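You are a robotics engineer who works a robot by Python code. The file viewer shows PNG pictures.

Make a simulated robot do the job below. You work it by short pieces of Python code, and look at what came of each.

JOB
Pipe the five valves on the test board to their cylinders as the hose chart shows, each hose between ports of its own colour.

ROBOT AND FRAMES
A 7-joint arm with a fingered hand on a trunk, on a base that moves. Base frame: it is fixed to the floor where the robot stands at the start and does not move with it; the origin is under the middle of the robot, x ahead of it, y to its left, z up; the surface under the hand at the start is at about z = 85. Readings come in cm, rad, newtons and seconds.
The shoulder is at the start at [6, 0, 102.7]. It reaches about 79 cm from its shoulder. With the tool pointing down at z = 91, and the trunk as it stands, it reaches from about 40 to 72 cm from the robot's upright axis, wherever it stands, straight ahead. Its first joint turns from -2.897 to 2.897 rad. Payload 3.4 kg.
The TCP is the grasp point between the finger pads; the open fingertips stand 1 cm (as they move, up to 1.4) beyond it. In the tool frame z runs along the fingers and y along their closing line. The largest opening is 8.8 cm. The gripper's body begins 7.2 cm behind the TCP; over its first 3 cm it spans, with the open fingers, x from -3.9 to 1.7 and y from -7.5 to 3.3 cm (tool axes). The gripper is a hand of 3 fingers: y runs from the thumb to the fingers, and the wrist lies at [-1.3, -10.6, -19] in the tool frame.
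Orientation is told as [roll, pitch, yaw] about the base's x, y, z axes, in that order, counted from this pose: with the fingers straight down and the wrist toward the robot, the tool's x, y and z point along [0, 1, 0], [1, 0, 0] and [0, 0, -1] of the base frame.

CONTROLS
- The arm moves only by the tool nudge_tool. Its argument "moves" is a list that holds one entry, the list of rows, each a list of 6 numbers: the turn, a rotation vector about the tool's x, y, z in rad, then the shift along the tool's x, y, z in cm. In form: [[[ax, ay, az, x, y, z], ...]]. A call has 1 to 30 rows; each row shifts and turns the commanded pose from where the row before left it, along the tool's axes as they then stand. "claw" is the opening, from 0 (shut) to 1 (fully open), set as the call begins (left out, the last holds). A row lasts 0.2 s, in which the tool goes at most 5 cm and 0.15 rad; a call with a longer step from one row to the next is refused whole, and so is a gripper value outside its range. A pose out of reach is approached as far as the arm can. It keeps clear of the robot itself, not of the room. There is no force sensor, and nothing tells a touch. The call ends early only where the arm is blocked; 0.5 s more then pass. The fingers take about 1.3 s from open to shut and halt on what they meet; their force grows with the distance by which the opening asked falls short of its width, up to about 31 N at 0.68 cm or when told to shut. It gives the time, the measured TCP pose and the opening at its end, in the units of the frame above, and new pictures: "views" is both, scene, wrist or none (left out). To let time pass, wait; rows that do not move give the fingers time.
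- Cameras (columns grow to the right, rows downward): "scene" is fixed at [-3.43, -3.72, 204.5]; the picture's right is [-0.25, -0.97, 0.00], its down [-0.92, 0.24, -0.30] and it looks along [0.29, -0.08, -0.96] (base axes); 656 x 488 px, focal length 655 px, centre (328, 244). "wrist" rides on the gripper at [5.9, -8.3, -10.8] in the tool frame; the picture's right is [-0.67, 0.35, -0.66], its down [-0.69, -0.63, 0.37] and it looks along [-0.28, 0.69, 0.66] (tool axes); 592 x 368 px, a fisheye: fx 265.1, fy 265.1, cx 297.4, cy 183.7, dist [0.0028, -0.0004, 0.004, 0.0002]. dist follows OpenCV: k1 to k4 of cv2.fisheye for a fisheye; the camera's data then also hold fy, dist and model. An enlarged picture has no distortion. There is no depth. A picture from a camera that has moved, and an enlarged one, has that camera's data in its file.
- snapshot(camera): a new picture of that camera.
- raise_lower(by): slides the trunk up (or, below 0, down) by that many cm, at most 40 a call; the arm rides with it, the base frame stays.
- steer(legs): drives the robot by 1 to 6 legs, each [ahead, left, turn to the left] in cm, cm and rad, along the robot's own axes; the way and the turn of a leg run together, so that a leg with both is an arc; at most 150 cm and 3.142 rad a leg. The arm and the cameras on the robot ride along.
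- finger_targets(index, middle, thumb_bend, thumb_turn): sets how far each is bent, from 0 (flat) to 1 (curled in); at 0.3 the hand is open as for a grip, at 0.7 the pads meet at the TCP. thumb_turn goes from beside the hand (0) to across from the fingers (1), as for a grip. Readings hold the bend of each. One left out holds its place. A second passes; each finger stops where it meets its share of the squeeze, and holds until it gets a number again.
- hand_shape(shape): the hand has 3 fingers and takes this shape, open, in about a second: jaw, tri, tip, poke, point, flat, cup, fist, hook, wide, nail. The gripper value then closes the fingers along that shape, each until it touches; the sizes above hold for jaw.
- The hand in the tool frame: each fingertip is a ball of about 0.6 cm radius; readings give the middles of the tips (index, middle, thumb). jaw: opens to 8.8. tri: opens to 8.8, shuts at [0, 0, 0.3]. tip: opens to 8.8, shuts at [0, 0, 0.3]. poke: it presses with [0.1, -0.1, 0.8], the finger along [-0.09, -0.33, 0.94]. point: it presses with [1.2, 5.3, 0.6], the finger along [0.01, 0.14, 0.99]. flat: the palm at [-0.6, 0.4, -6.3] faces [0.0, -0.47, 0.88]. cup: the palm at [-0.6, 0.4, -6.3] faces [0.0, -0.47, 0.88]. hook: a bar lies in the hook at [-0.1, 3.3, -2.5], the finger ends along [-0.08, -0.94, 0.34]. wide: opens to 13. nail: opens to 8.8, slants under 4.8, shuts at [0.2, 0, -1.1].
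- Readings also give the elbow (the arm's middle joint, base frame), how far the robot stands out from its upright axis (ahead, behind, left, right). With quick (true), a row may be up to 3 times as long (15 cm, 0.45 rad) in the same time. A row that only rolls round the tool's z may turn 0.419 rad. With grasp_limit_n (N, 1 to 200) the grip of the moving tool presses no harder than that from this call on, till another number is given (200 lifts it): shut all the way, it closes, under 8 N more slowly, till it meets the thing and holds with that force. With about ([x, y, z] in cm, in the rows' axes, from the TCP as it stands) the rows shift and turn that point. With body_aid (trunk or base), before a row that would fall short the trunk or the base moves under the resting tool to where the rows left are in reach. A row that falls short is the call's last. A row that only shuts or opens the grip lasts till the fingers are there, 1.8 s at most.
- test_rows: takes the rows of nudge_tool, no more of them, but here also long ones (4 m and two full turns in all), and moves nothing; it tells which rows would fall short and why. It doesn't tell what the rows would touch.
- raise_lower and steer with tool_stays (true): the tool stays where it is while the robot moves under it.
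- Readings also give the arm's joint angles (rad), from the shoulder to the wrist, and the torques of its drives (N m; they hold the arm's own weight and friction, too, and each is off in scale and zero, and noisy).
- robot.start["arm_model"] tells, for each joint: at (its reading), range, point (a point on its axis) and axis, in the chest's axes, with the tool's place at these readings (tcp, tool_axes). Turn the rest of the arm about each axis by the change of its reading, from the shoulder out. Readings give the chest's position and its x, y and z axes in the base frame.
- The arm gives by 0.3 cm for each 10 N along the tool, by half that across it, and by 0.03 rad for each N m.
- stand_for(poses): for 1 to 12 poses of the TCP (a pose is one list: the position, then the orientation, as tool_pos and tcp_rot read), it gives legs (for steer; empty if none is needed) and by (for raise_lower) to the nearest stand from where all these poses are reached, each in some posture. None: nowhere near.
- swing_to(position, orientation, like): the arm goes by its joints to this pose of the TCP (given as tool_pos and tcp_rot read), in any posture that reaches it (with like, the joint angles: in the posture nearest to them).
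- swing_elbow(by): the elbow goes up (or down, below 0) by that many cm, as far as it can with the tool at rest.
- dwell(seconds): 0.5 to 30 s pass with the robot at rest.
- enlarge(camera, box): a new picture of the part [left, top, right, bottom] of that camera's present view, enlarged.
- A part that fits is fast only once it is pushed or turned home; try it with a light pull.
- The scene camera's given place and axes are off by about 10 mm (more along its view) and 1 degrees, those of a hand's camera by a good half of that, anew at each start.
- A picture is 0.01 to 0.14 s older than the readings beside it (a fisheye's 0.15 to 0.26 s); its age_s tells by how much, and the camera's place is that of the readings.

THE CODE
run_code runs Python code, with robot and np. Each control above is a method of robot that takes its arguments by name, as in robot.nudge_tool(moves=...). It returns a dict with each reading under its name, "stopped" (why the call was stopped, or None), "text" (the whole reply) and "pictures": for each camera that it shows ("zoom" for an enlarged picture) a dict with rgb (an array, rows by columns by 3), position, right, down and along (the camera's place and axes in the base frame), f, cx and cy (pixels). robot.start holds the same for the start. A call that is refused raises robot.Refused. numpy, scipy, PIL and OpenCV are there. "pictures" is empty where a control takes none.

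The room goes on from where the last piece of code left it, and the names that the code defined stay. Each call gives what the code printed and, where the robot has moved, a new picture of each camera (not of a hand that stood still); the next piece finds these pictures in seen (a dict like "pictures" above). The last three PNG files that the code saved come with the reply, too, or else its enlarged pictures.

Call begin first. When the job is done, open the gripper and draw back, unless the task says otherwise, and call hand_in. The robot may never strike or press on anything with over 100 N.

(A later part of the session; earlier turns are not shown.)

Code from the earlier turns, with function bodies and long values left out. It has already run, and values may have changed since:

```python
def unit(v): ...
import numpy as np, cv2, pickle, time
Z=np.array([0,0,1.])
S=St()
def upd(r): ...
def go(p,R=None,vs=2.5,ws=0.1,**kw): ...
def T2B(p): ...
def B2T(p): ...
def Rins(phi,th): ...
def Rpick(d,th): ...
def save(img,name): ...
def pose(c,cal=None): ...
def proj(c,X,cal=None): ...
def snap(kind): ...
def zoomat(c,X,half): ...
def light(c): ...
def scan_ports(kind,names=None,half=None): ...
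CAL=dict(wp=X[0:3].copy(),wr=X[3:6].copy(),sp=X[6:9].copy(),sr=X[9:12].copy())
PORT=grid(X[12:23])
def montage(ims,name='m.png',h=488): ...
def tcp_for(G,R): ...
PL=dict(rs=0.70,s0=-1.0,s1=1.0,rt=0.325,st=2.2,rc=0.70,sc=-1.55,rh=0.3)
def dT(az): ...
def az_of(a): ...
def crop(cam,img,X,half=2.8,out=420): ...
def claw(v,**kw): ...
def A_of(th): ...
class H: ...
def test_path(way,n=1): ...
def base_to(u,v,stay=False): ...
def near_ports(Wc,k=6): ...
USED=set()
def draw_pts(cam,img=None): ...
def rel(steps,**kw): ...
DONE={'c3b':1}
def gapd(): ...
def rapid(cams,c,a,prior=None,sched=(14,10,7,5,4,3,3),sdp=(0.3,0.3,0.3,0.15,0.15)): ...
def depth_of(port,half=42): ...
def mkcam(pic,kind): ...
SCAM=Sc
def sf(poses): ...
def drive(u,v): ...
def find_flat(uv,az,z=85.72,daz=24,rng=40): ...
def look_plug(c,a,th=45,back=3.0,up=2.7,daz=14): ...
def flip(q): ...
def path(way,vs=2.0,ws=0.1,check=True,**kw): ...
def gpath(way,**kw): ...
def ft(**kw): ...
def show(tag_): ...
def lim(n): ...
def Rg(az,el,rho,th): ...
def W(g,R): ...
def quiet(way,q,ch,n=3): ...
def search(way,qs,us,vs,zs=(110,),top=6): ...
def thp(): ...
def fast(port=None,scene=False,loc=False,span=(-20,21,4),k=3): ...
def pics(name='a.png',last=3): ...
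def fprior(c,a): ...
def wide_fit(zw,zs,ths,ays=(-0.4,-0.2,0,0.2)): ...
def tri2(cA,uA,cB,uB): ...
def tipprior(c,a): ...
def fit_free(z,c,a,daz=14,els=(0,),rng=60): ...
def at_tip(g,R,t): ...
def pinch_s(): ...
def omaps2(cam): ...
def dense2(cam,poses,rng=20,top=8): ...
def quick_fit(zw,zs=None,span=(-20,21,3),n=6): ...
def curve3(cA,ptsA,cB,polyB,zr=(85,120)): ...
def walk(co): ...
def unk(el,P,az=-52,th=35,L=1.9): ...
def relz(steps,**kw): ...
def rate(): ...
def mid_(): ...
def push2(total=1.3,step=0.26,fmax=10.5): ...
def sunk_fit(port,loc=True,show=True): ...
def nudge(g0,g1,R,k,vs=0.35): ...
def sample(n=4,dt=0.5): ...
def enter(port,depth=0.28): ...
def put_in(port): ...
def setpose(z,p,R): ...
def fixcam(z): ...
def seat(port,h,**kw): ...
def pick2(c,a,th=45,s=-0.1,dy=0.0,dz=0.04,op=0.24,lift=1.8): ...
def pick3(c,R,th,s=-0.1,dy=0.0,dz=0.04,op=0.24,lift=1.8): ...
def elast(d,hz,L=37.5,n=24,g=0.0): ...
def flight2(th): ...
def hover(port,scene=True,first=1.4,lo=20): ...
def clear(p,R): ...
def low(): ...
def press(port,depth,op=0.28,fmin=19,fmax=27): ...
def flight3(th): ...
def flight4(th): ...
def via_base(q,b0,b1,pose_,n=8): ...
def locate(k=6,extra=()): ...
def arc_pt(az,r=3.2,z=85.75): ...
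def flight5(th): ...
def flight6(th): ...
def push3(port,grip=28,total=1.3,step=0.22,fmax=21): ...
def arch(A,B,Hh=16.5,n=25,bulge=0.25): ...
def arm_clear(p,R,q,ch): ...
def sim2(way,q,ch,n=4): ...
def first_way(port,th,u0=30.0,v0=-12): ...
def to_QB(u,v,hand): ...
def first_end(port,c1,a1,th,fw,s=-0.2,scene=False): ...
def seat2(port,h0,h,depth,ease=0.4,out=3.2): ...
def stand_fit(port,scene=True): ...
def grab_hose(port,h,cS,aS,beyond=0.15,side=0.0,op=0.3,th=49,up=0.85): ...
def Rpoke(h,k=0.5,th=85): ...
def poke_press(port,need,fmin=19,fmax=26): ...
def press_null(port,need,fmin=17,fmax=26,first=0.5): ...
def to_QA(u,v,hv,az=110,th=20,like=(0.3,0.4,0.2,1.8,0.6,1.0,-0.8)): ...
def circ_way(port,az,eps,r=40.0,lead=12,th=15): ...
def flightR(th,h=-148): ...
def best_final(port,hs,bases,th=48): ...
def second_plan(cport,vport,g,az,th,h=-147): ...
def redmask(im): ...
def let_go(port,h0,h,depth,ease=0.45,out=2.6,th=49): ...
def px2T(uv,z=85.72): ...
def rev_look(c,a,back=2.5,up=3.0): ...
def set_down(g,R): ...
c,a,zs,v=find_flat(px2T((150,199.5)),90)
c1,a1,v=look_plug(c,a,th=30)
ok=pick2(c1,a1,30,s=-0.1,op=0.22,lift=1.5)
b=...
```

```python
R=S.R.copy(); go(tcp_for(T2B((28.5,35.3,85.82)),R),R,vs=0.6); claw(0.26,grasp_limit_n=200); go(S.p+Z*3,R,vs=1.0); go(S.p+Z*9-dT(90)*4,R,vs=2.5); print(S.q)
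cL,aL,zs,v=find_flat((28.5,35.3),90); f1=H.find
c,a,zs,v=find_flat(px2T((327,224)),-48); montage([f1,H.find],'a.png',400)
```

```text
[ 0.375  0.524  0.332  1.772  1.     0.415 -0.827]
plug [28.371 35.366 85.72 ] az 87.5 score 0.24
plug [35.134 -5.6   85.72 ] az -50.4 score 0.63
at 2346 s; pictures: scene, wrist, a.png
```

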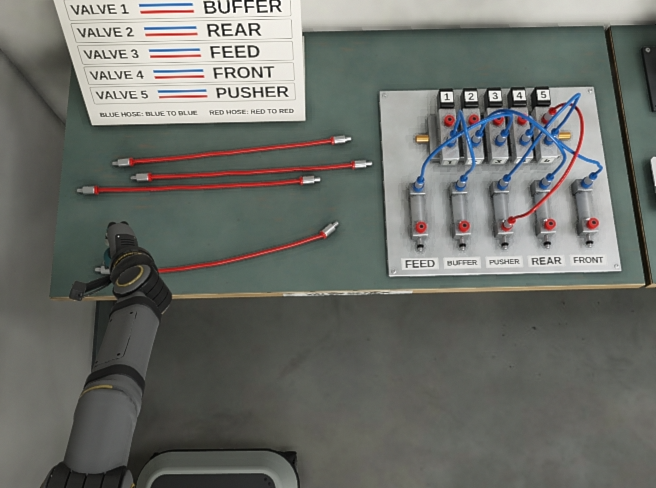

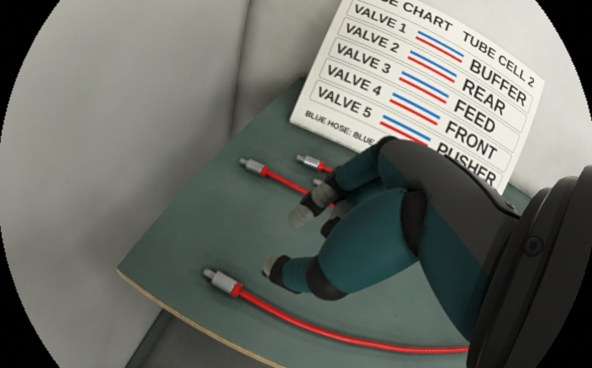

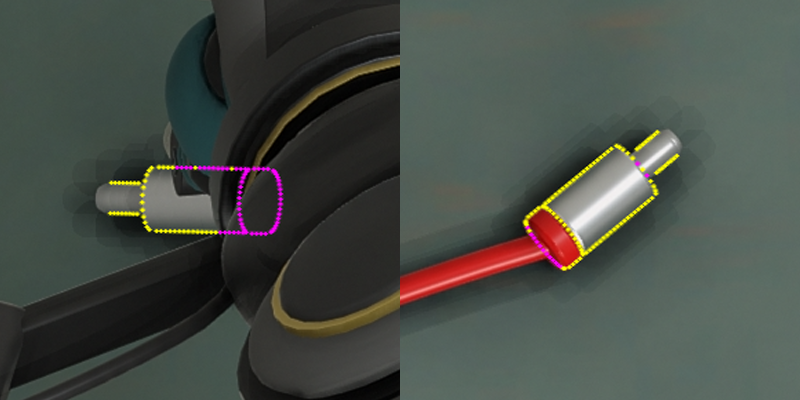

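```python
QBl=[0.0,0.6,0.15,1.6,-0.6,1.3,-2.2]
th=46; g=B2T(c); az=az_of(a)
wA=[W((g[0]-2,g[1]+2.3,88.5),Rg(az,0,0,th)),W(g,Rg(az,0,0,th)),W((32,-8.5,88.5),Rg(-70,-3,-8,th)),W((28.5,-13,91),Rg(-88,-10,-38,th))]
_=search(wA,[QBl],(-22,-18,-14),(-12,-6,0))
def front_way(port,th,h=-38,u=28.5):
    pu,pv,_=B2T(PORT[port])
    return [W((u,pv+19,92),Rg(-88,-10,-38,th)),W((u,pv+11,95),Rg(-88,-25,-82,th)),W((u+1,pv+4.5,96.5),Rg(-88,-48,-108,th)),W((u+2.5,pv+1,96.3),Rg(-88,-72,-124,th)),W((pu-0.6,pv+0.2,95),Rins(h,th+6))]
wC=front_way('c5r',th)
_=search(wC,[QBl],(-26,-22,-18),(-34,-28,-22))
```

```text
margin 0.42 base (-14,-6,110) posture 0 elbow z 120 [-0.29  0.94  0.25  1.54 -0.93  1.53 -2.56] [ 0.14  0.49  0.3   1.99 -0.69  1.   -2.07]
margin 0.40 base (-14,0,110) posture 0 elbow z 122 [-0.2   0.87  0.2   1.68 -0.99  1.41 -2.58] [ 0.29  0.48  0.29  2.01 -0.74  0.94 -2.18]
margin 0.37 base (-14,-12,110) posture 0 elbow z 118 [-0.4   1.04  0.28  1.35 -0.88  1.65 -2.55] [-0.02  0.53  0.31  1.94 -0.62  1.07 -1.97]
margin 0.30 base (-18,-6,110) posture 0 elbow z 117 [-0.29  1.05  0.23  1.32 -0.95  1.58 -2.67] [ 0.15  0.61  0.32  1.8  -0.7   1.08 -2.11]
margin 0.29 base (-18,0,110) posture 0 elbow z 119 [-0.19  0.97  0.19  1.46 -1.    1.46 -2.69] [ 0.3   0.6   0.32  1.82 -0.75  1.03 -2.21]
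margin 0.28 base (-18,-12,110) posture 0 elbow z 115 [-0.4   1.16  0.26  1.11 -0.92  1.71 -2.67] [-0.    0.64  0.31  1.75 -0.64  1.14 -2.02]
margin 0.69 base (-26,-22,110) posture 0 elbow z 119 [ 0.12  0.82  0.16  1.37 -0.61  1.17 -2.39] [ 1.28  1.14  1.01  1.25 -0.18  0.54 -1.93]
margin 0.60 base (-26,-28,110) posture 0 elbow z 122 [ 0.02  0.83  0.19  1.35 -0.6   1.23 -2.28] [ 1.3   1.05  1.04  1.49 -0.26  0.37 -1.77]
margin 0.51 base (-26,-34,110) posture 0 elbow z 123 [-0.09  0.87  0.22  1.28 -0.59  1.31 -2.19] [ 1.3   1.01  1.11  1.67 -0.65  0.26 -1.33]
margin 0.51 base (-22,-22,110) posture 0 elbow z 120 [ 0.13  0.68  0.15  1.61 -0.62  1.08 -2.33] [ 1.45  1.1   1.08  1.45 -0.2   0.5  -1.94]
margin 0.43 base (-22,-28,110) posture 0 elbow z 122 [ 0.03  0.69  0.19  1.59 -0.6   1.14 -2.22] [ 1.47  1.02  1.13  1.67 -0.33  0.34 -1.74]
margin 0.35 base (-18,-22,110) posture 0 elbow z 121 [ 0.14  0.55  0.15  1.82 -0.63  1.   -2.29] [ 1.61  1.07  1.14  1.61 -0.22  0.47 -1.97]
at 2346 s; pictures: none, as the robot has not moved
```

```python
to_QB(-17,-5,(28,0))
print(B2T(S.p),B2T(S.cp))
R=Rpick(a,th); path([(tcp_for(c+Z*9-3*a,R),R)],vs=2.5,ws=0.12)
c1,a1,v=look_plug(c,a,th=th); print(S.q); save(H.look,'a.png')
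```

```text
swing q [-0.147  0.579  0.328  1.377 -0.447  1.77  -2.342] elbow [-21.007  -1.479 130.3  ]
[ 27.845  -0.267 105.03 ] [-17.119  -5.084 110.25 ]
wrist fit [34.937 -5.5   85.725] az -50.5 score 0.80 shift [-0.198  0.099  0.006]
[-0.276  1.026  0.243  1.389 -0.967  1.557 -2.641]
at 2358 s; pictures: scene, wrist, a.png
```

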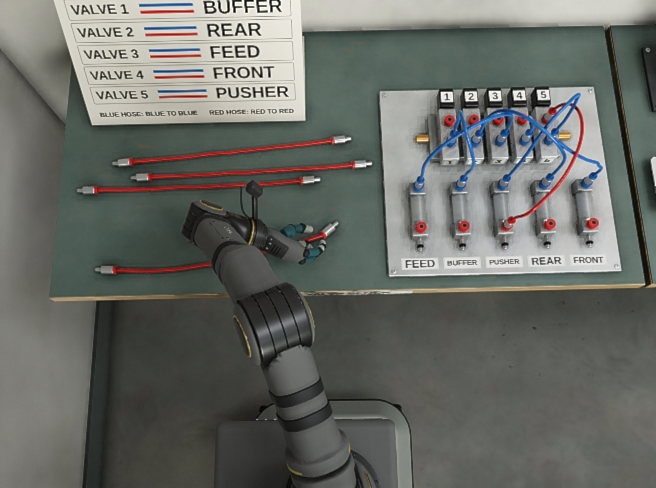

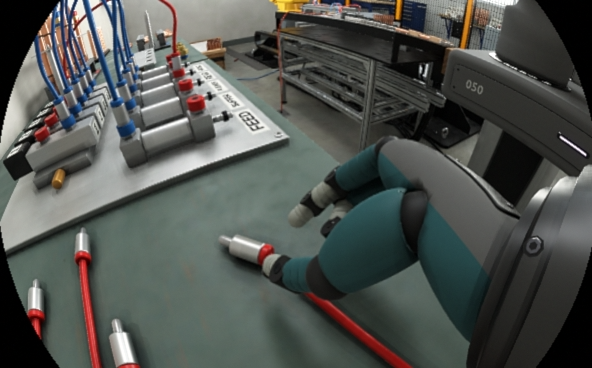

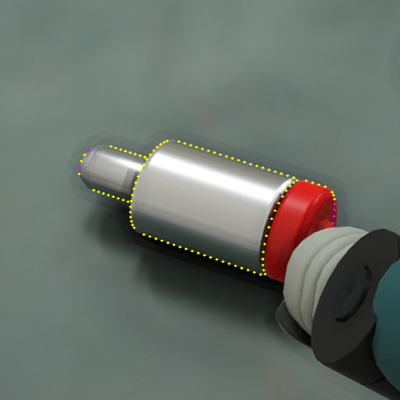

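```python
H.col='r'; H.shots=[]
ok=pick2(c1,a1,th,s=-0.2); print(ok)
if ok:
    path([W((34.5,-8,88.5),Rg(-80,-3,-8,th))],vs=2,ws=0.14)
    b=B2T(S.cp); drive(b[0]-6,b[1])
    path([W((28.5,-16.5,92),Rg(-88,-8,-38,th))],vs=2.5,ws=0.14)
    fast(span=(-15,16,3)); pinch_s(); print(S.q)
    montage([draw_pts(H.zw),zoomat(SCAM,T2B((28.5,22,86)),70)['rgb']],'a.png',420)
```

```text
pick err [0.08 0.02 0.01] tip gaps 2.40 2.27 2.20 mid [-0.015 -0.015  0.405]
True
t2367 score 0.83/0.00 th 43.7 ay 0.03 c [0.188 0.086 0.305] dtip 0.00 axis [-0.017 -0.991 -0.13 ]
pinch at s -0.05, plug outward by -0.11, gap 2.19
[ 0.126  0.728  0.208  1.557 -0.686  1.126 -2.267]
at 2367 s; pictures: scene, wrist, a.png
```

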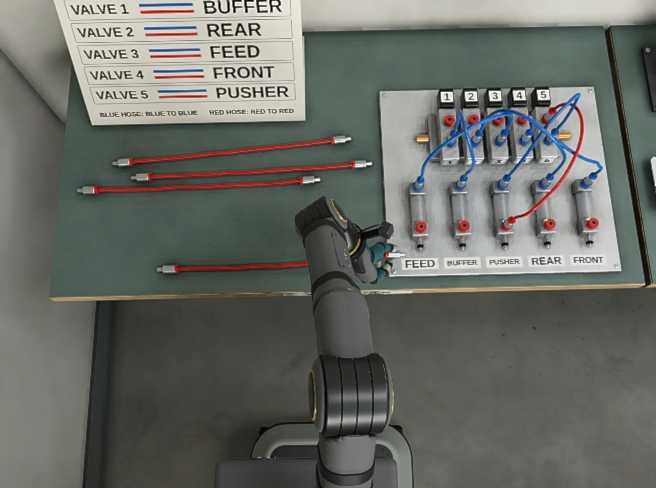

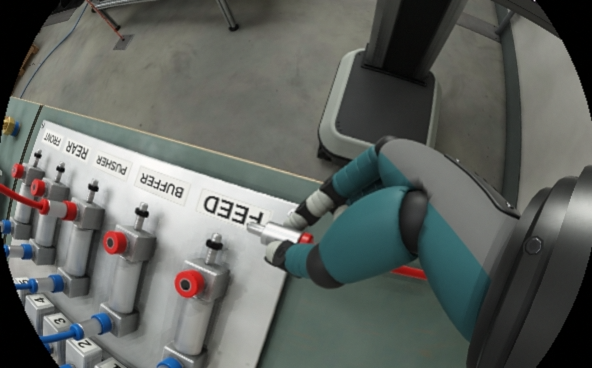

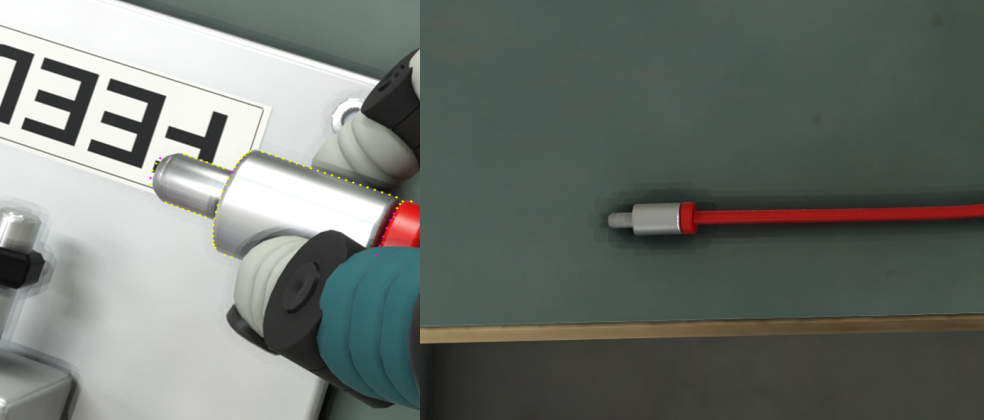

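```python
b=B2T(S.cp); drive(b[0],b[1]-18); print(B2T(S.p),gapd())
wC=front_way('c5r',th)
print(test_path(wC[1:]))
path(wC[1:3],vs=2.5,ws=0.14,check=False)
fast(span=(-15,22,3)); pinch_s(); print(S.q)
montage([draw_pts(H.zw),zoomat(SCAM,T2B((28.5,-22,86)),110)['rgb']],'a.png',420)
```

```text
[ 28.291 -34.4    92.17 ] 2.093561558684148
True
t2372 score 0.68/0.00 th 46.7 ay -0.02 c [0.171 0.004 0.218] dtip -0.00 axis [ 0.027 -0.687 -0.726]
pinch at s -0.03, plug outward by -0.24, gap 2.05
[ 1.33   0.634  0.874  1.962 -0.265  0.054 -2.361]
at 2371 s; pictures: scene, wrist, a.png
```

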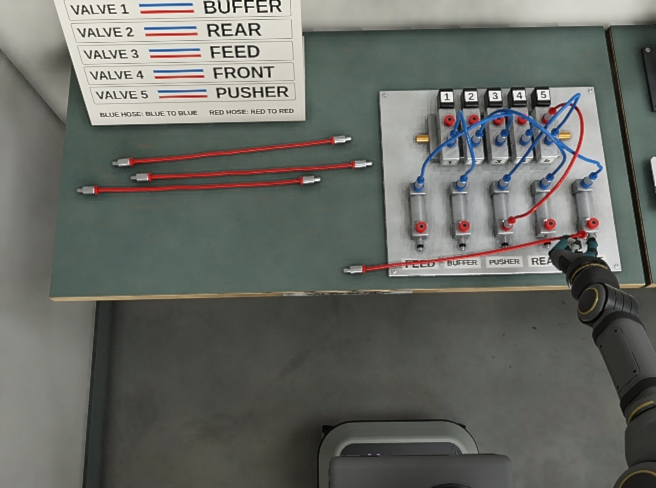

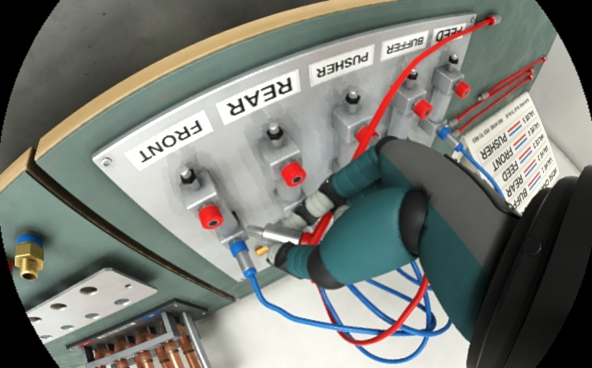

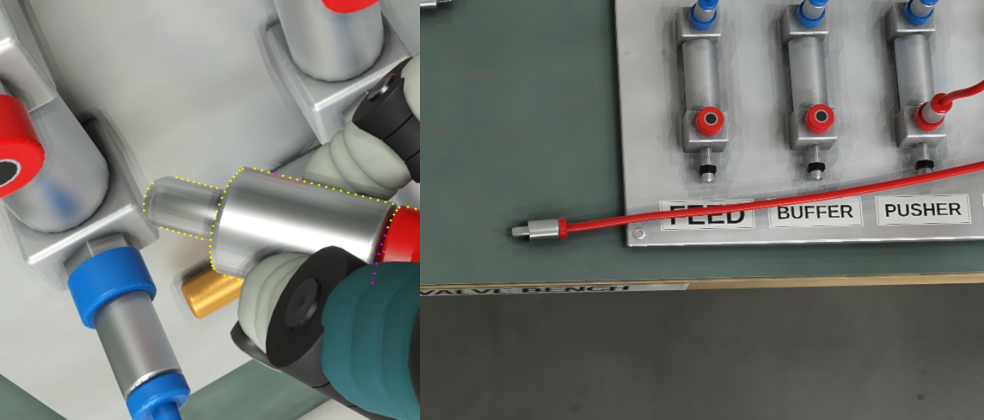

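```python
wC=front_way('c5r',44)
if test_path(wC[3:]):
    path(wC[3:],vs=2.2,ws=0.13,check=False); print('gap %.2f'%gapd(),S.q)
    H.a=A_of(48); fast('c5r',scene=False,loc=True,span=(-18,17,4),k=4); pinch_s()
    pics(last=1)
```

```text
gap 2.01 [ 1.374  1.042  0.998  1.478 -0.024  0.426 -2.07 ]
  pnp n 2 worst 0.01 true-read [ 0.23 -0.1   0.22]
t2374 score 0.74/0.00 th 41.2 ay -0.14 c [0.132 0.017 0.207] dtip 0.00 axis [-0.209 -0.017 -0.978] tip-port [-0.934  0.321  2.196]
   hole shift [-0.306 -0.277] gap 2.01
pinch at s -0.08, plug outward by -0.13, gap 2.01
at 2374 s; pictures: scene, wrist, a.png
```

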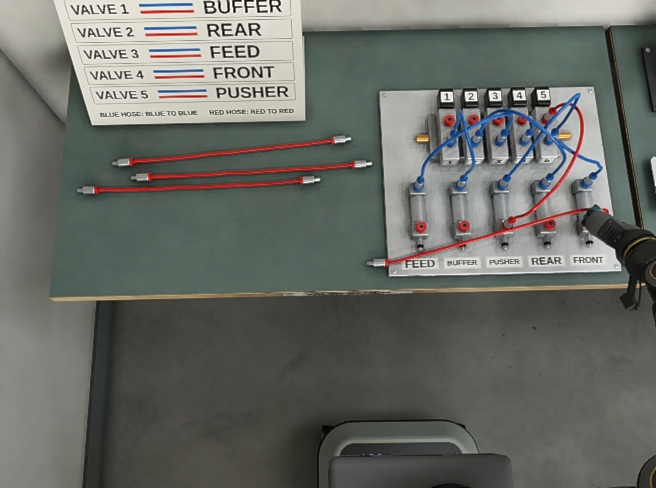

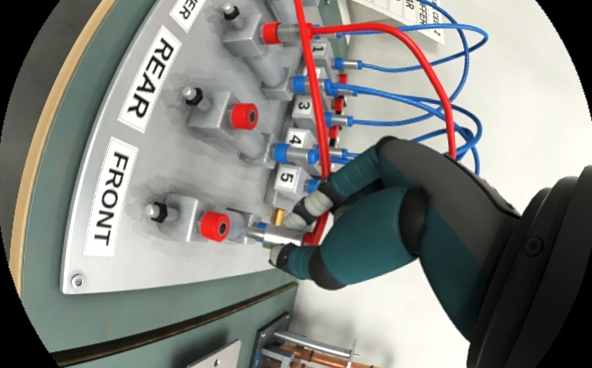

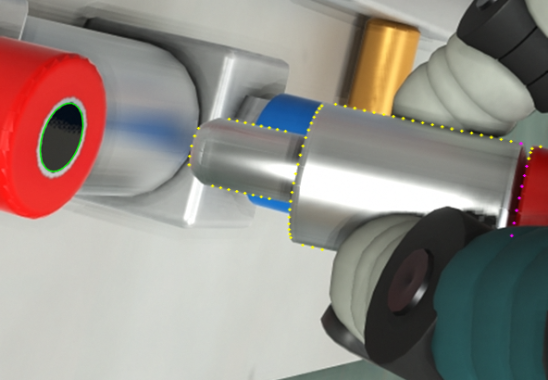

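```python
ok=hover('c5r',scene=False,first=1.0); print(ok,list(H.g),S.q); pics(last=2)
```

```text
pnp n 2 worst 0.01 true-read [0.2  0.07 0.15]
t2375 score 0.72/0.00 th 43.9 ay -0.26 c [-0.047  0.056  0.244] dtip -0.00 axis [-0.03  -0.116 -0.993] tip-port [ 0.084 -0.525  1.115]
   hole shift [0.054 0.272] gap 2.00
  pnp n 2 worst 0.01 true-read [ 0.09 -0.07  0.23]
t2376 score 0.72/0.00 th 43.6 ay -0.23 c [-0.049  0.066  0.263] dtip 0.00 axis [ 0.013  0.03  -0.999] tip-port [-0.015  0.071  0.612]
   hole shift [0.368 1.109] gap 2.00
True ['c5r', 'c4r'] [ 1.562  1.384  1.22   1.51  -0.024  0.358 -2.316]
at 2376 s; pictures: scene, wrist, a.png
```

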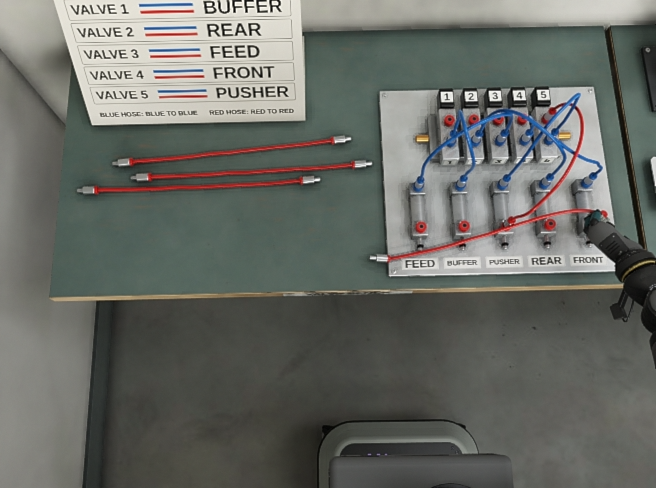

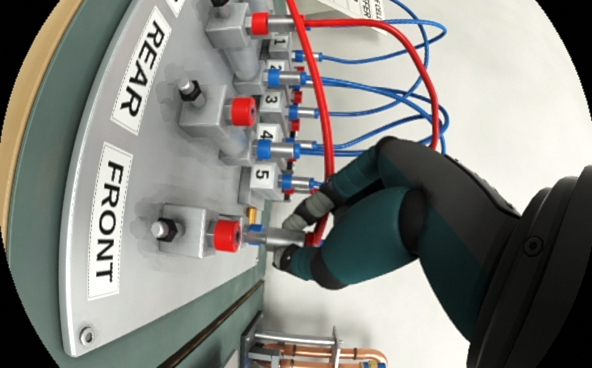

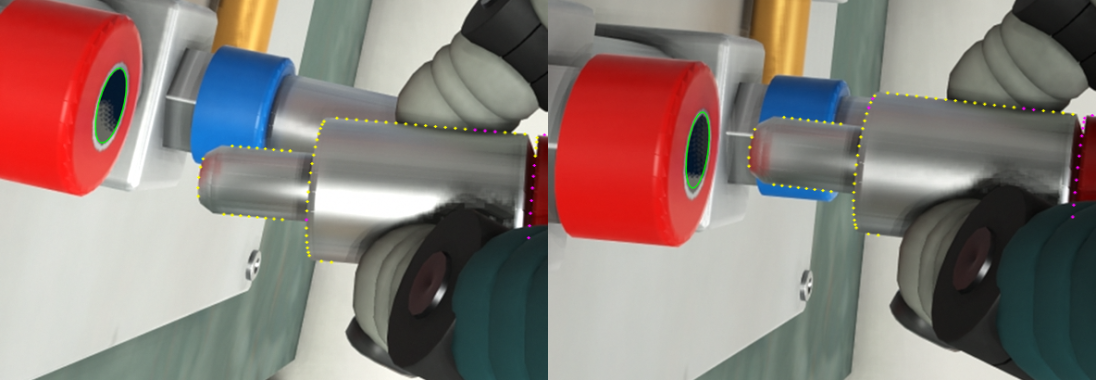

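```python
BUSY={'c5r'}
d=put_in('c5r'); print('depth',d)
pics(last=1)
```

```text
entered, force [-1.   0.5 -1.8]
push 0.14/5/0.05 0.53/4/0.11 0.65/6/0.20 0.71/8/0.20 0.92/10/0.19
  pnp fallback: few ports []
sunk: score 0.53 depth 0.61 tilt [-0.02 -0.03 -1.  ] tip [-0.02  0.01 -0.61] pinch-port [-0.07 -0.04  1.51]
pinch at s 0.14, plug outward by -0.00, gap 1.92
depth 0.6107221506859162
at 2382 s; pictures: scene, wrist, a.png
```

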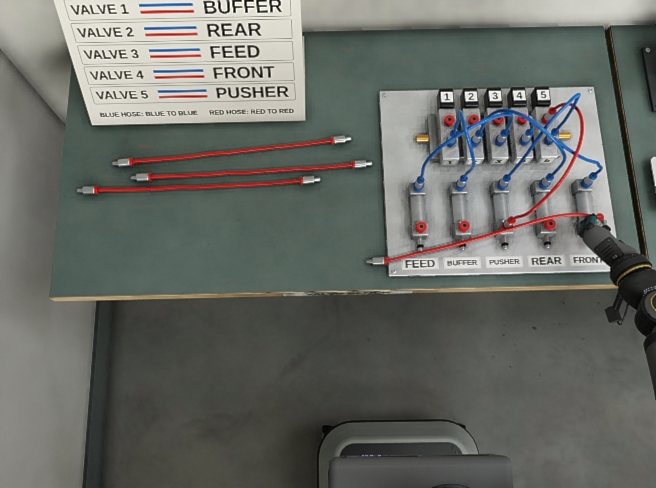

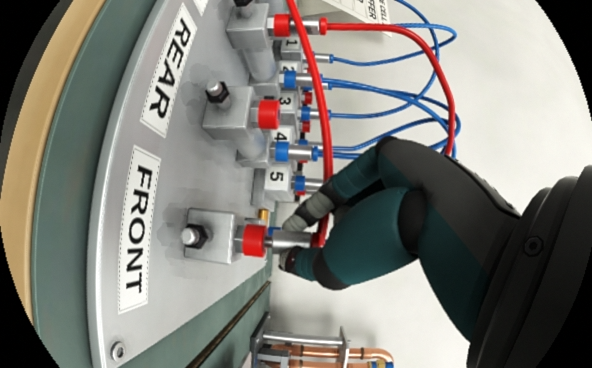

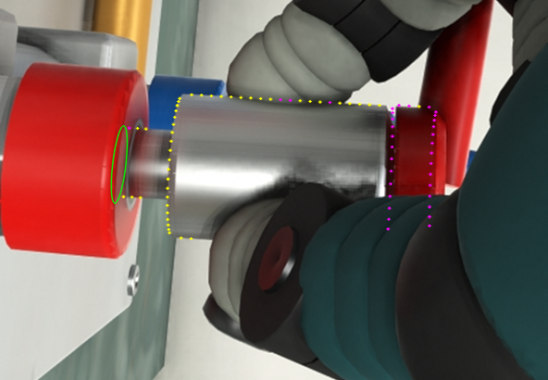

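```python
h0=az_of(S.R[:,2]); print(h0)
rel([(Z*0.4,np.zeros(3),0.25)]); claw(0.27,grasp_limit_n=200)
go(S.p-dT(h0)*2.5-dT(0)*1.2+Z*0.2,S.R,vs=0.7)
R=Rins(-20,52); way=[(tcp_for(PORT['c5r']+Z*4.2-dT(-20)*4.0,R),R)]
path(way,vs=1.2,ws=0.1); print(S.q)
cS,aS,v=stand_fit('c5r',scene=True); print(list(H.g),H.good[0])
zw,zs,_,_=H.shots[-1]
montage([draw_pts(zw),crop(zs,draw_pts(zs),cS,4.0,500)],'a.png',480)
```

```text
-24.028563878694317
[ 1.456  1.148  1.101  1.388 -0.112  0.775 -2.267]
  pnp fallback: few ports []
standing: score 0.84/0.62 depth 0.76 axis [-0.02 -0.03 -1.  ] collar top [0.07 0.11 3.16]
[] [ 0.07  -0.084  0.231]
at 2388 s; pictures: scene, wrist, a.png
```

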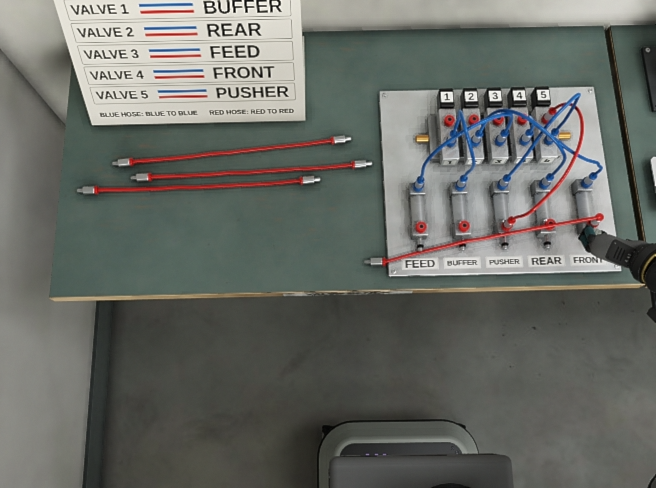

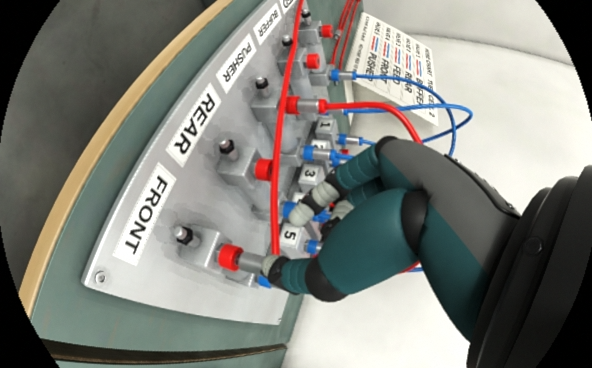

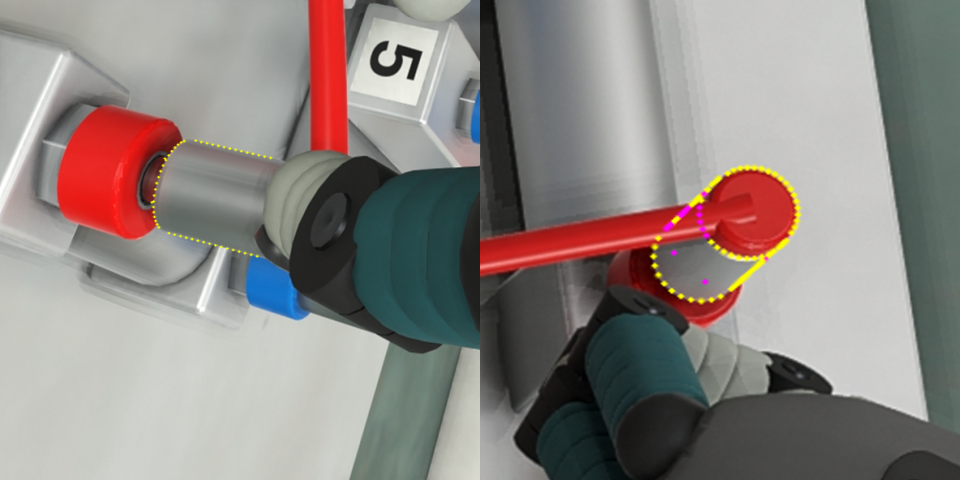

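```python
locate0=locate
from scipy.optimize import least_squares
def seated_marks(Wc,n=4,skip=()):
    o,M=pose(Wc); cand=[]
    for k in USED:
        if k in skip or k in BUSY: continue
        X=PORT[k]+Z*(PL['st']-1.2); u=proj(Wc,X); d=X-o; dist=np.linalg.norm(d)
        if not(30<u[0]<560 and 22<u[1]<346) or dist>27 or (u[0]>262 and 130<u[1]<305) or u[0]>440 or -d[2]/dist>0.85: continue
        cand.append((dist,k,X))
    out={}; col0=H.col
    for dist,k,X in sorted(cand,key=lambda b:b[0])[:n+2]:
        H.col=k[-1]
        try: z=zoomat(Wc,X+Z*0.3,int(np.clip(46*14/dist,46,70)))
        except robot.Refused: continue
        z=setpose(z,Wc['p']+H.good[0],H.good[1]@Wc['R']); z['sunk']=PORT[k][2]+0.1; z['tips']=S.tips.copy(); z['hp']=z['p']; z['hR']=z['R']
        los=unit(X-o); pr=lambda c,a:np.r_[a[:2]/0.02,(c-X)@los/0.15]
        f=[rapid([z],c,a,pr,sched=(6,4,3)) for v,c,a in dense2(z,[(X,-Z)],top=2,rng=16)]; c,a,v=max(f,key=lambda b:b[2])
        if v>0.42 and np.linalg.norm(c-X)<0.8: out[k]=(setpose(light(z),Wc['p'],Wc['R']),proj(z,c),X,1.8,v)
        if len(out)>=n: break
    H.col=col0; return out
def pnp2(g):
    def cjof(d):
        cj=dict(CAL); cj['wp']=CAL['wp']+d[:3]; cj['wr']=CAL['wr']+d[3:]; return cj
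    def f(d):
        cj=cjof(d); return np.r_[np.array([(proj(v[0],v[2],cj)-v[1])/v[3] for v in g.values()]).ravel(),d[:3]/0.3,d[3:]/0.008]
    s=least_squares(f,np.zeros(6),x_scale=[.1]*3+[.005]*3); cj=cjof(s.x); c=list(g.values())[0][0]
    o0,M0=pose(c); o1,M1=pose(c,cj); dR=M1@M0.T
    return o1+dR@(c['p']-o0),dR@c['R'],cj,dict(zip(g,np.linalg.norm(s.fun[:-6].reshape(-1,2),axis=1)))
def locate(k=6,extra=(),n=4):
    Wc=snap('wrist'); names=list(dict.fromkeys(list(extra)+near_ports(Wc,k))); g=scan_ports('wrist',names) if names else {}
    g={m:(setpose(v[0],Wc['p'],Wc['R']),v[1],PORT[m],0.5,1) for m,v in g.items() if m not in USED and m not in BUSY}
    if len(g)<4: g.update(seated_marks(Wc,n=max(2,n-len(g))))
    def fallback(why):
        H.p,H.R,H.cj=S.p+H.good[0],H.good[1]@S.R,CAL; H.g={}; print('  pnp fallback:',why)
    if len(g)<2: return fallback('few marks %s'%list(g))
    for it in range(3):
        H.p,H.R,H.cj,res=pnp2(g); bad=max(res,key=res.get)
        if res[bad]<2.5 or len(g)<4: break
        if it<2: g.pop(bad)
    if res[bad]>5 or np.linalg.norm(H.p-S.p)>0.8: return fallback('bad %.1f %s'%(res[bad],list(g)))
    H.g=g; H.good=(H.p-S.p,H.R@S.R.T); print('  pnp',' '.join('%s:%.1f'%(m,r) for m,r in res.items()),'true-read',np.round(B2T(H.p-S.p),2))
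import time
t=time.time(); locate(k=4); print(time.time()-t,{k:round(v[4],2) for k,v in H.g.items()})
cS,aS,v=stand_fit('c5r',scene=True)
```

```text
pnp fallback: few marks ['c3r']
5.039069414138794 {}
  pnp fallback: few marks ['c3r']
standing: score 0.84/0.62 depth 0.76 axis [-0.02 -0.03 -1.  ] collar top [0.08 0.11 3.16]
at 2388 s; pictures: 3939_zoom.png, 3941_zoom.png, 3942_zoom.png
```

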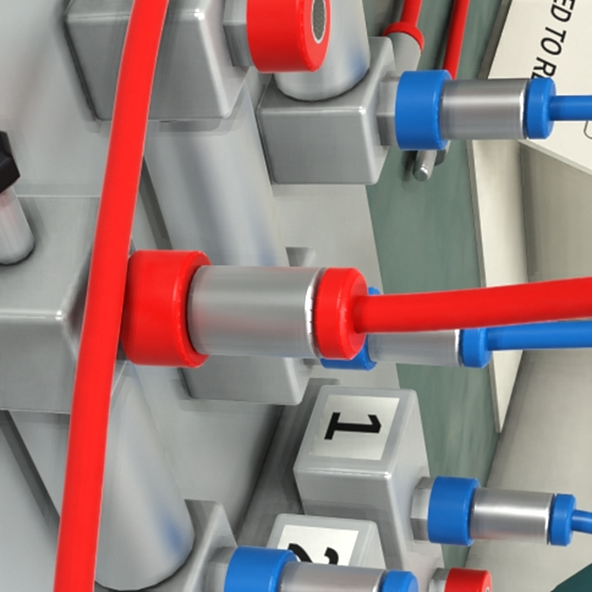

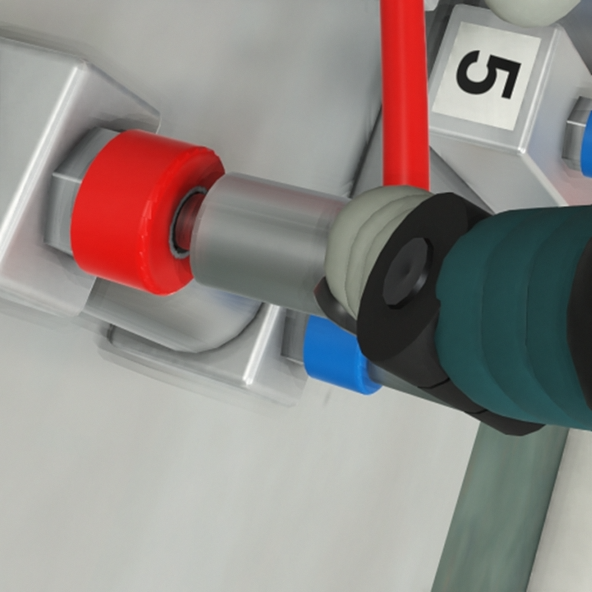

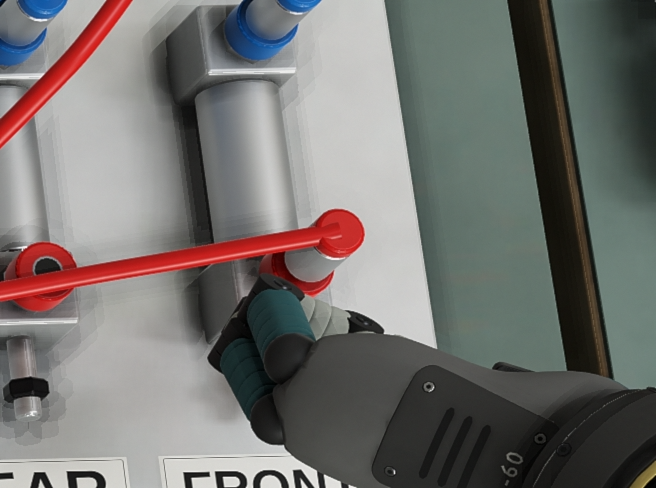

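```python
TP=np.array([0.1,-0.1,0.8])
Rp=Rpoke(-35,k=0.9); top=B2T(cS+aS*PL['sc']); print(top)
way=[(S.p+Z*5,S.R),at_tip(top+[-2,0,6],Rp,TP),at_tip(top+[0,0,1.6],Rp,TP)]
print(test_path(way)); sim2(way,S.q,(S.cp,None))
```

```text
[ 33.975 -53.371  93.794]
TEST: would fall short: row 4, 5 (row 4: the arm is stretched; short by 0.4 cm and 0.087 rad; no clear posture reaches the last pose from here; it does with the base 10.0 cm ahead and 0.0 to the left; it does with the tool turned by [-0.349, -0.349, -0.157] rad about the base axes; with body_aid the robot looks for a place from which the rows are in reach)
fingertips at the last pose, as now bent (base frame): [[23.4, -58.0, 96.5], [21.3, -60.6, 100.0], [20.8, -60.5, 95.5]]
False
[ 30.1 -52.1 100.1] q [ 1.49  1.09  1.19  1.37 -0.15  0.86 -2.16] err 0.00 fore 9.0 hand 9.0 chart 9.0
[ 31.9 -53.5 100.6] q [ 0.83  1.47  1.    0.03 -0.05  1.72 -1.69] err 1.52 fore 9.0 hand 8.8 chart 9.0
[ 33.9 -53.5  96.2] q [ 0.8   1.54  0.94  0.03 -0.01  1.65 -1.74] err 2.54 fore 9.0 hand 6.3 chart 9.0
at 2388 s; pictures: scene, wrist
```

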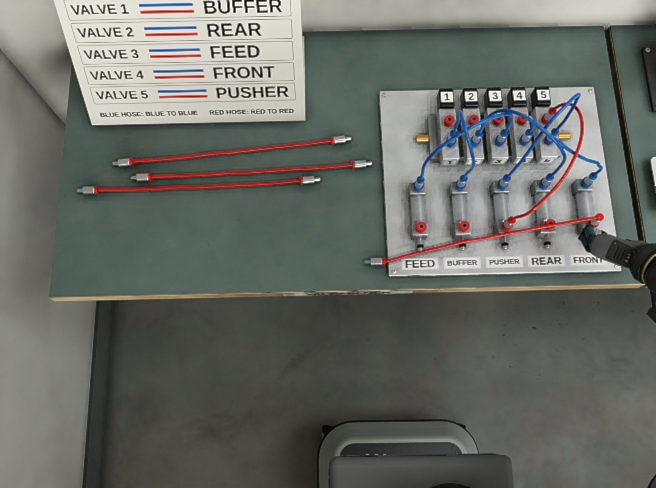

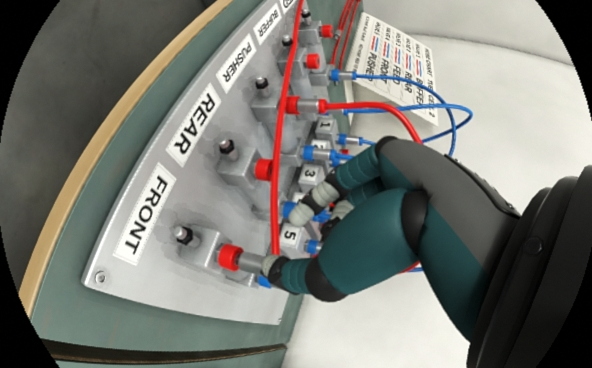

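```python
way=[(S.p+Z*5,S.R),at_tip(top+[-2,0,6],Rp,TP),at_tip(top+[0,0,1.6],Rp,TP)]
out=search(way,[S.q],(-20,-17,-14),(-42,-36,-30))
```

```text
margin 0.83 base (-17,-30,110) posture 0 elbow z 119 [ 1.8   0.9   1.32  1.86 -0.03  0.66 -2.2 ] [ 1.35  1.16  1.03  1.2   0.05  1.14 -1.76]
margin 0.80 base (-20,-30,110) posture 0 elbow z 117 [ 1.67  0.92  1.26  1.76 -0.05  0.66 -2.16] [ 1.22  1.22  1.    1.03  0.04  1.18 -1.73]
margin 0.79 base (-20,-36,110) posture 0 elbow z 120 [ 1.68  0.84  1.33  1.94 -0.02  0.5  -2.09] [ 1.28  1.12  1.04  1.33  0.08  0.98 -1.7 ]
margin 0.78 base (-14,-30,110) posture 0 elbow z 120 [ 1.93  0.89  1.37  1.96 -0.01  0.67 -2.24] [ 1.46  1.12  1.05  1.35  0.06  1.11 -1.79]
margin 0.68 base (-17,-36,110) posture 0 elbow z 121 [ 1.83  0.83  1.4   2.05  0.    0.5  -2.13] [ 1.39  1.07  1.07  1.48  0.1   0.95 -1.74]
margin 0.63 base (-20,-42,110) posture 0 elbow z 122 [ 1.65  0.76  1.39  2.09  0.02  0.36 -2.01] [ 1.28  1.04  1.07  1.55  0.13  0.8  -1.68]
at 2388 s; pictures: none, as the robot has not moved
```

```python
go(S.p+Z*6-dT(0)*2,S.R,vs=2)
base_to(-18,-33,stay=True); print(B2T(S.cp),S.q)
upd(robot.hand_shape(shape='poke')); print(S.tips)
path([at_tip(top+[-2,0,6],Rp,TP),at_tip(top+[0,-0.15,1.7],Rp,TP)],vs=1.5,ws=0.1)
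cS,aS,v=stand_fit('c5r',scene=False); print(S.tips, 'tip ball centre rel collar top',np.round(B2T(H.p+H.R@S.tips[0]-(cS+aS*PL['sc'])),2))
montage([snap('wrist')['rgb'],draw_pts(H.shots[-1][0]),zoomat(SCAM,PORT['c5r']+Z*3,40)['rgb']],'a.png',420)
```

```text
[-18.265 -32.93  110.18 ] [ 1.852  0.819  1.382  1.99   0.049  0.595 -2.206]
[[ 0.21  0.33  0.34]
 [-0.68 -0.32 -3.74]
 [ 1.04  0.23 -3.13]]
  pnp c1r:0.2 c2r:0.5 c3r:0.8 true-read [0.05 0.09 0.16]
standing: score 0.66/0.00 depth 0.83 axis [-0.03 -0.04 -1.  ] collar top [0.12 0.19 3.08]
[[ 0.18 -0.08  0.22]
 [-0.82 -0.3  -3.95]
 [ 0.48 -0.29 -3.31]] tip ball centre rel collar top [-0.21 -0.17  2.58]
at 2397 s; pictures: scene, wrist, a.png
```

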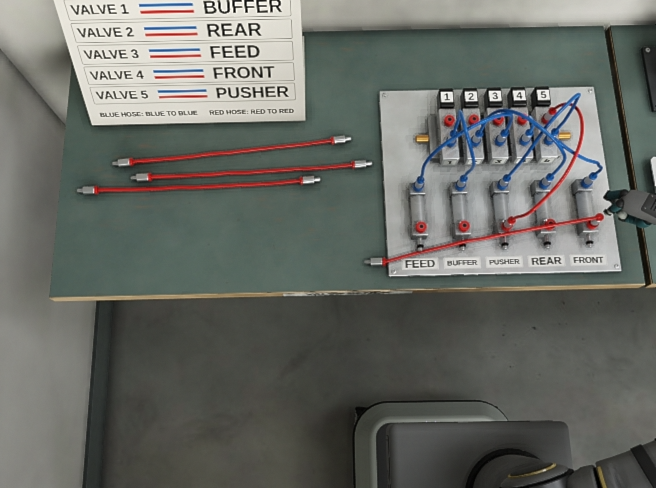

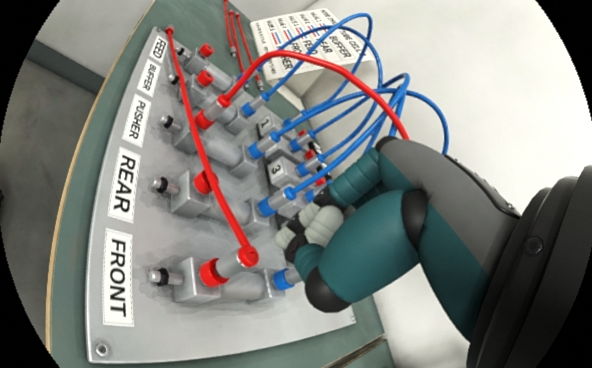

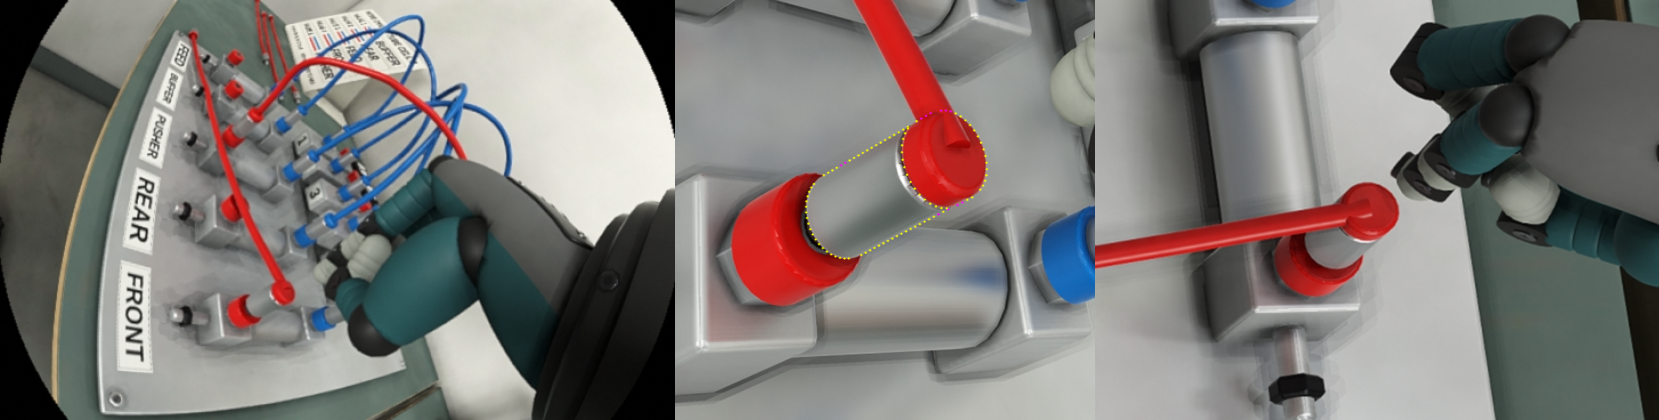

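```python
rel([(T2B([0.14,-0.02,-1.6]),np.zeros(3),0.6)])
press_null('c5r',0.85,fmin=16,fmax=24)
rel([(Z*1.5,np.zeros(3),0.4)])
cS,aS,v=stand_fit('c5r',scene=False); d,v=depth_of('c5r'); print(d,v)
montage([H.im,H.seat],'a.png',450)
```

```text
press: gap 3.54 0.41/2(-3,-0) 0.44/6(0,1) 0.29/9(-2,1) 0.29/13(0,2) 0.45/16(-1,1) 0.81/12(-1,1) 0.81/16(-0,-0) 0.78/21(1,1) 0.77/25(3,2)
  pnp c1r:0.0 c2r:0.1 c3r:0.3 true-read [0.13 0.04 0.04]
standing: score 0.64/0.00 depth 1.21 axis [-0.03 -0.02 -1.  ] collar top [ 0.11 -0.01  2.7 ]
1.1441592524778912 0.45182561056609005
at 2408 s; pictures: scene, wrist, a.png
```

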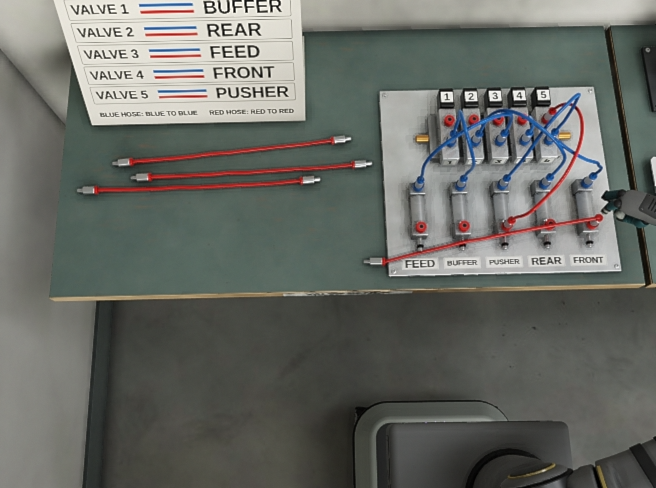

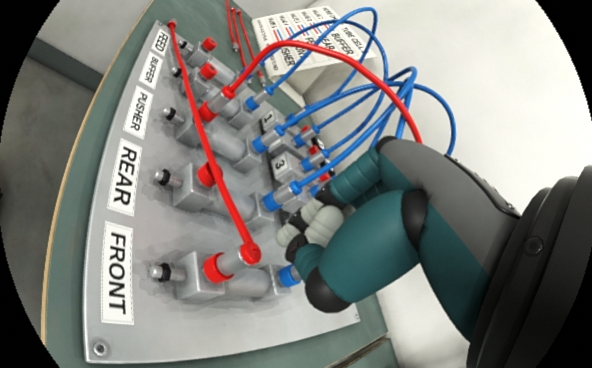

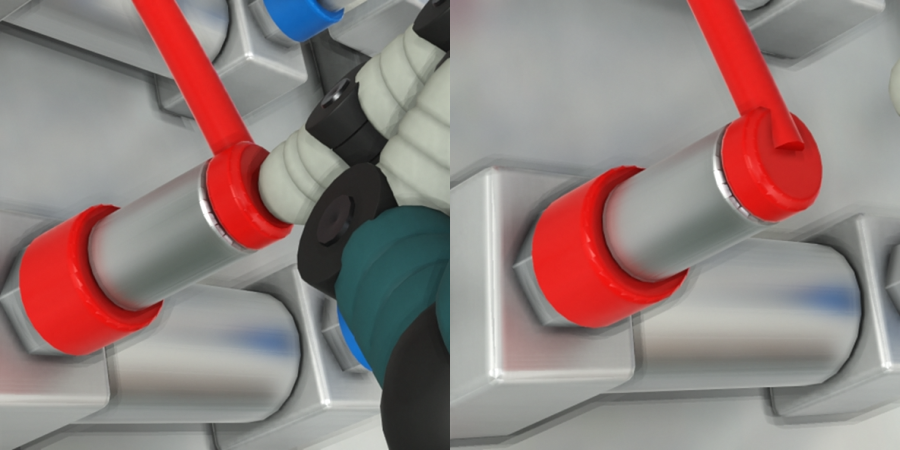

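```python
USED.add('c5r'); BUSY=set(); DONE['c5r']=1.2
go(S.p+Z*5-dT(0)*5,S.R,vs=2)
upd(robot.hand_shape(shape='tip')); claw(0.24,grasp_limit_n=200)
H.col='r'; c,a,zs,v=find_flat(px2T((375,261)),90)
Wc=snap('wrist')
montage([zoomat(SCAM,T2B((30,-24,87)),65)['rgb'],H.find,zoomat(Wc,T2B((30,-25,87)),46)['rgb']],'a.png',480)
```

```text
plug [ 28.778 -14.146  85.72 ] az 88.4 score 0.71
at 2412 s; pictures: scene, wrist, a.png
```

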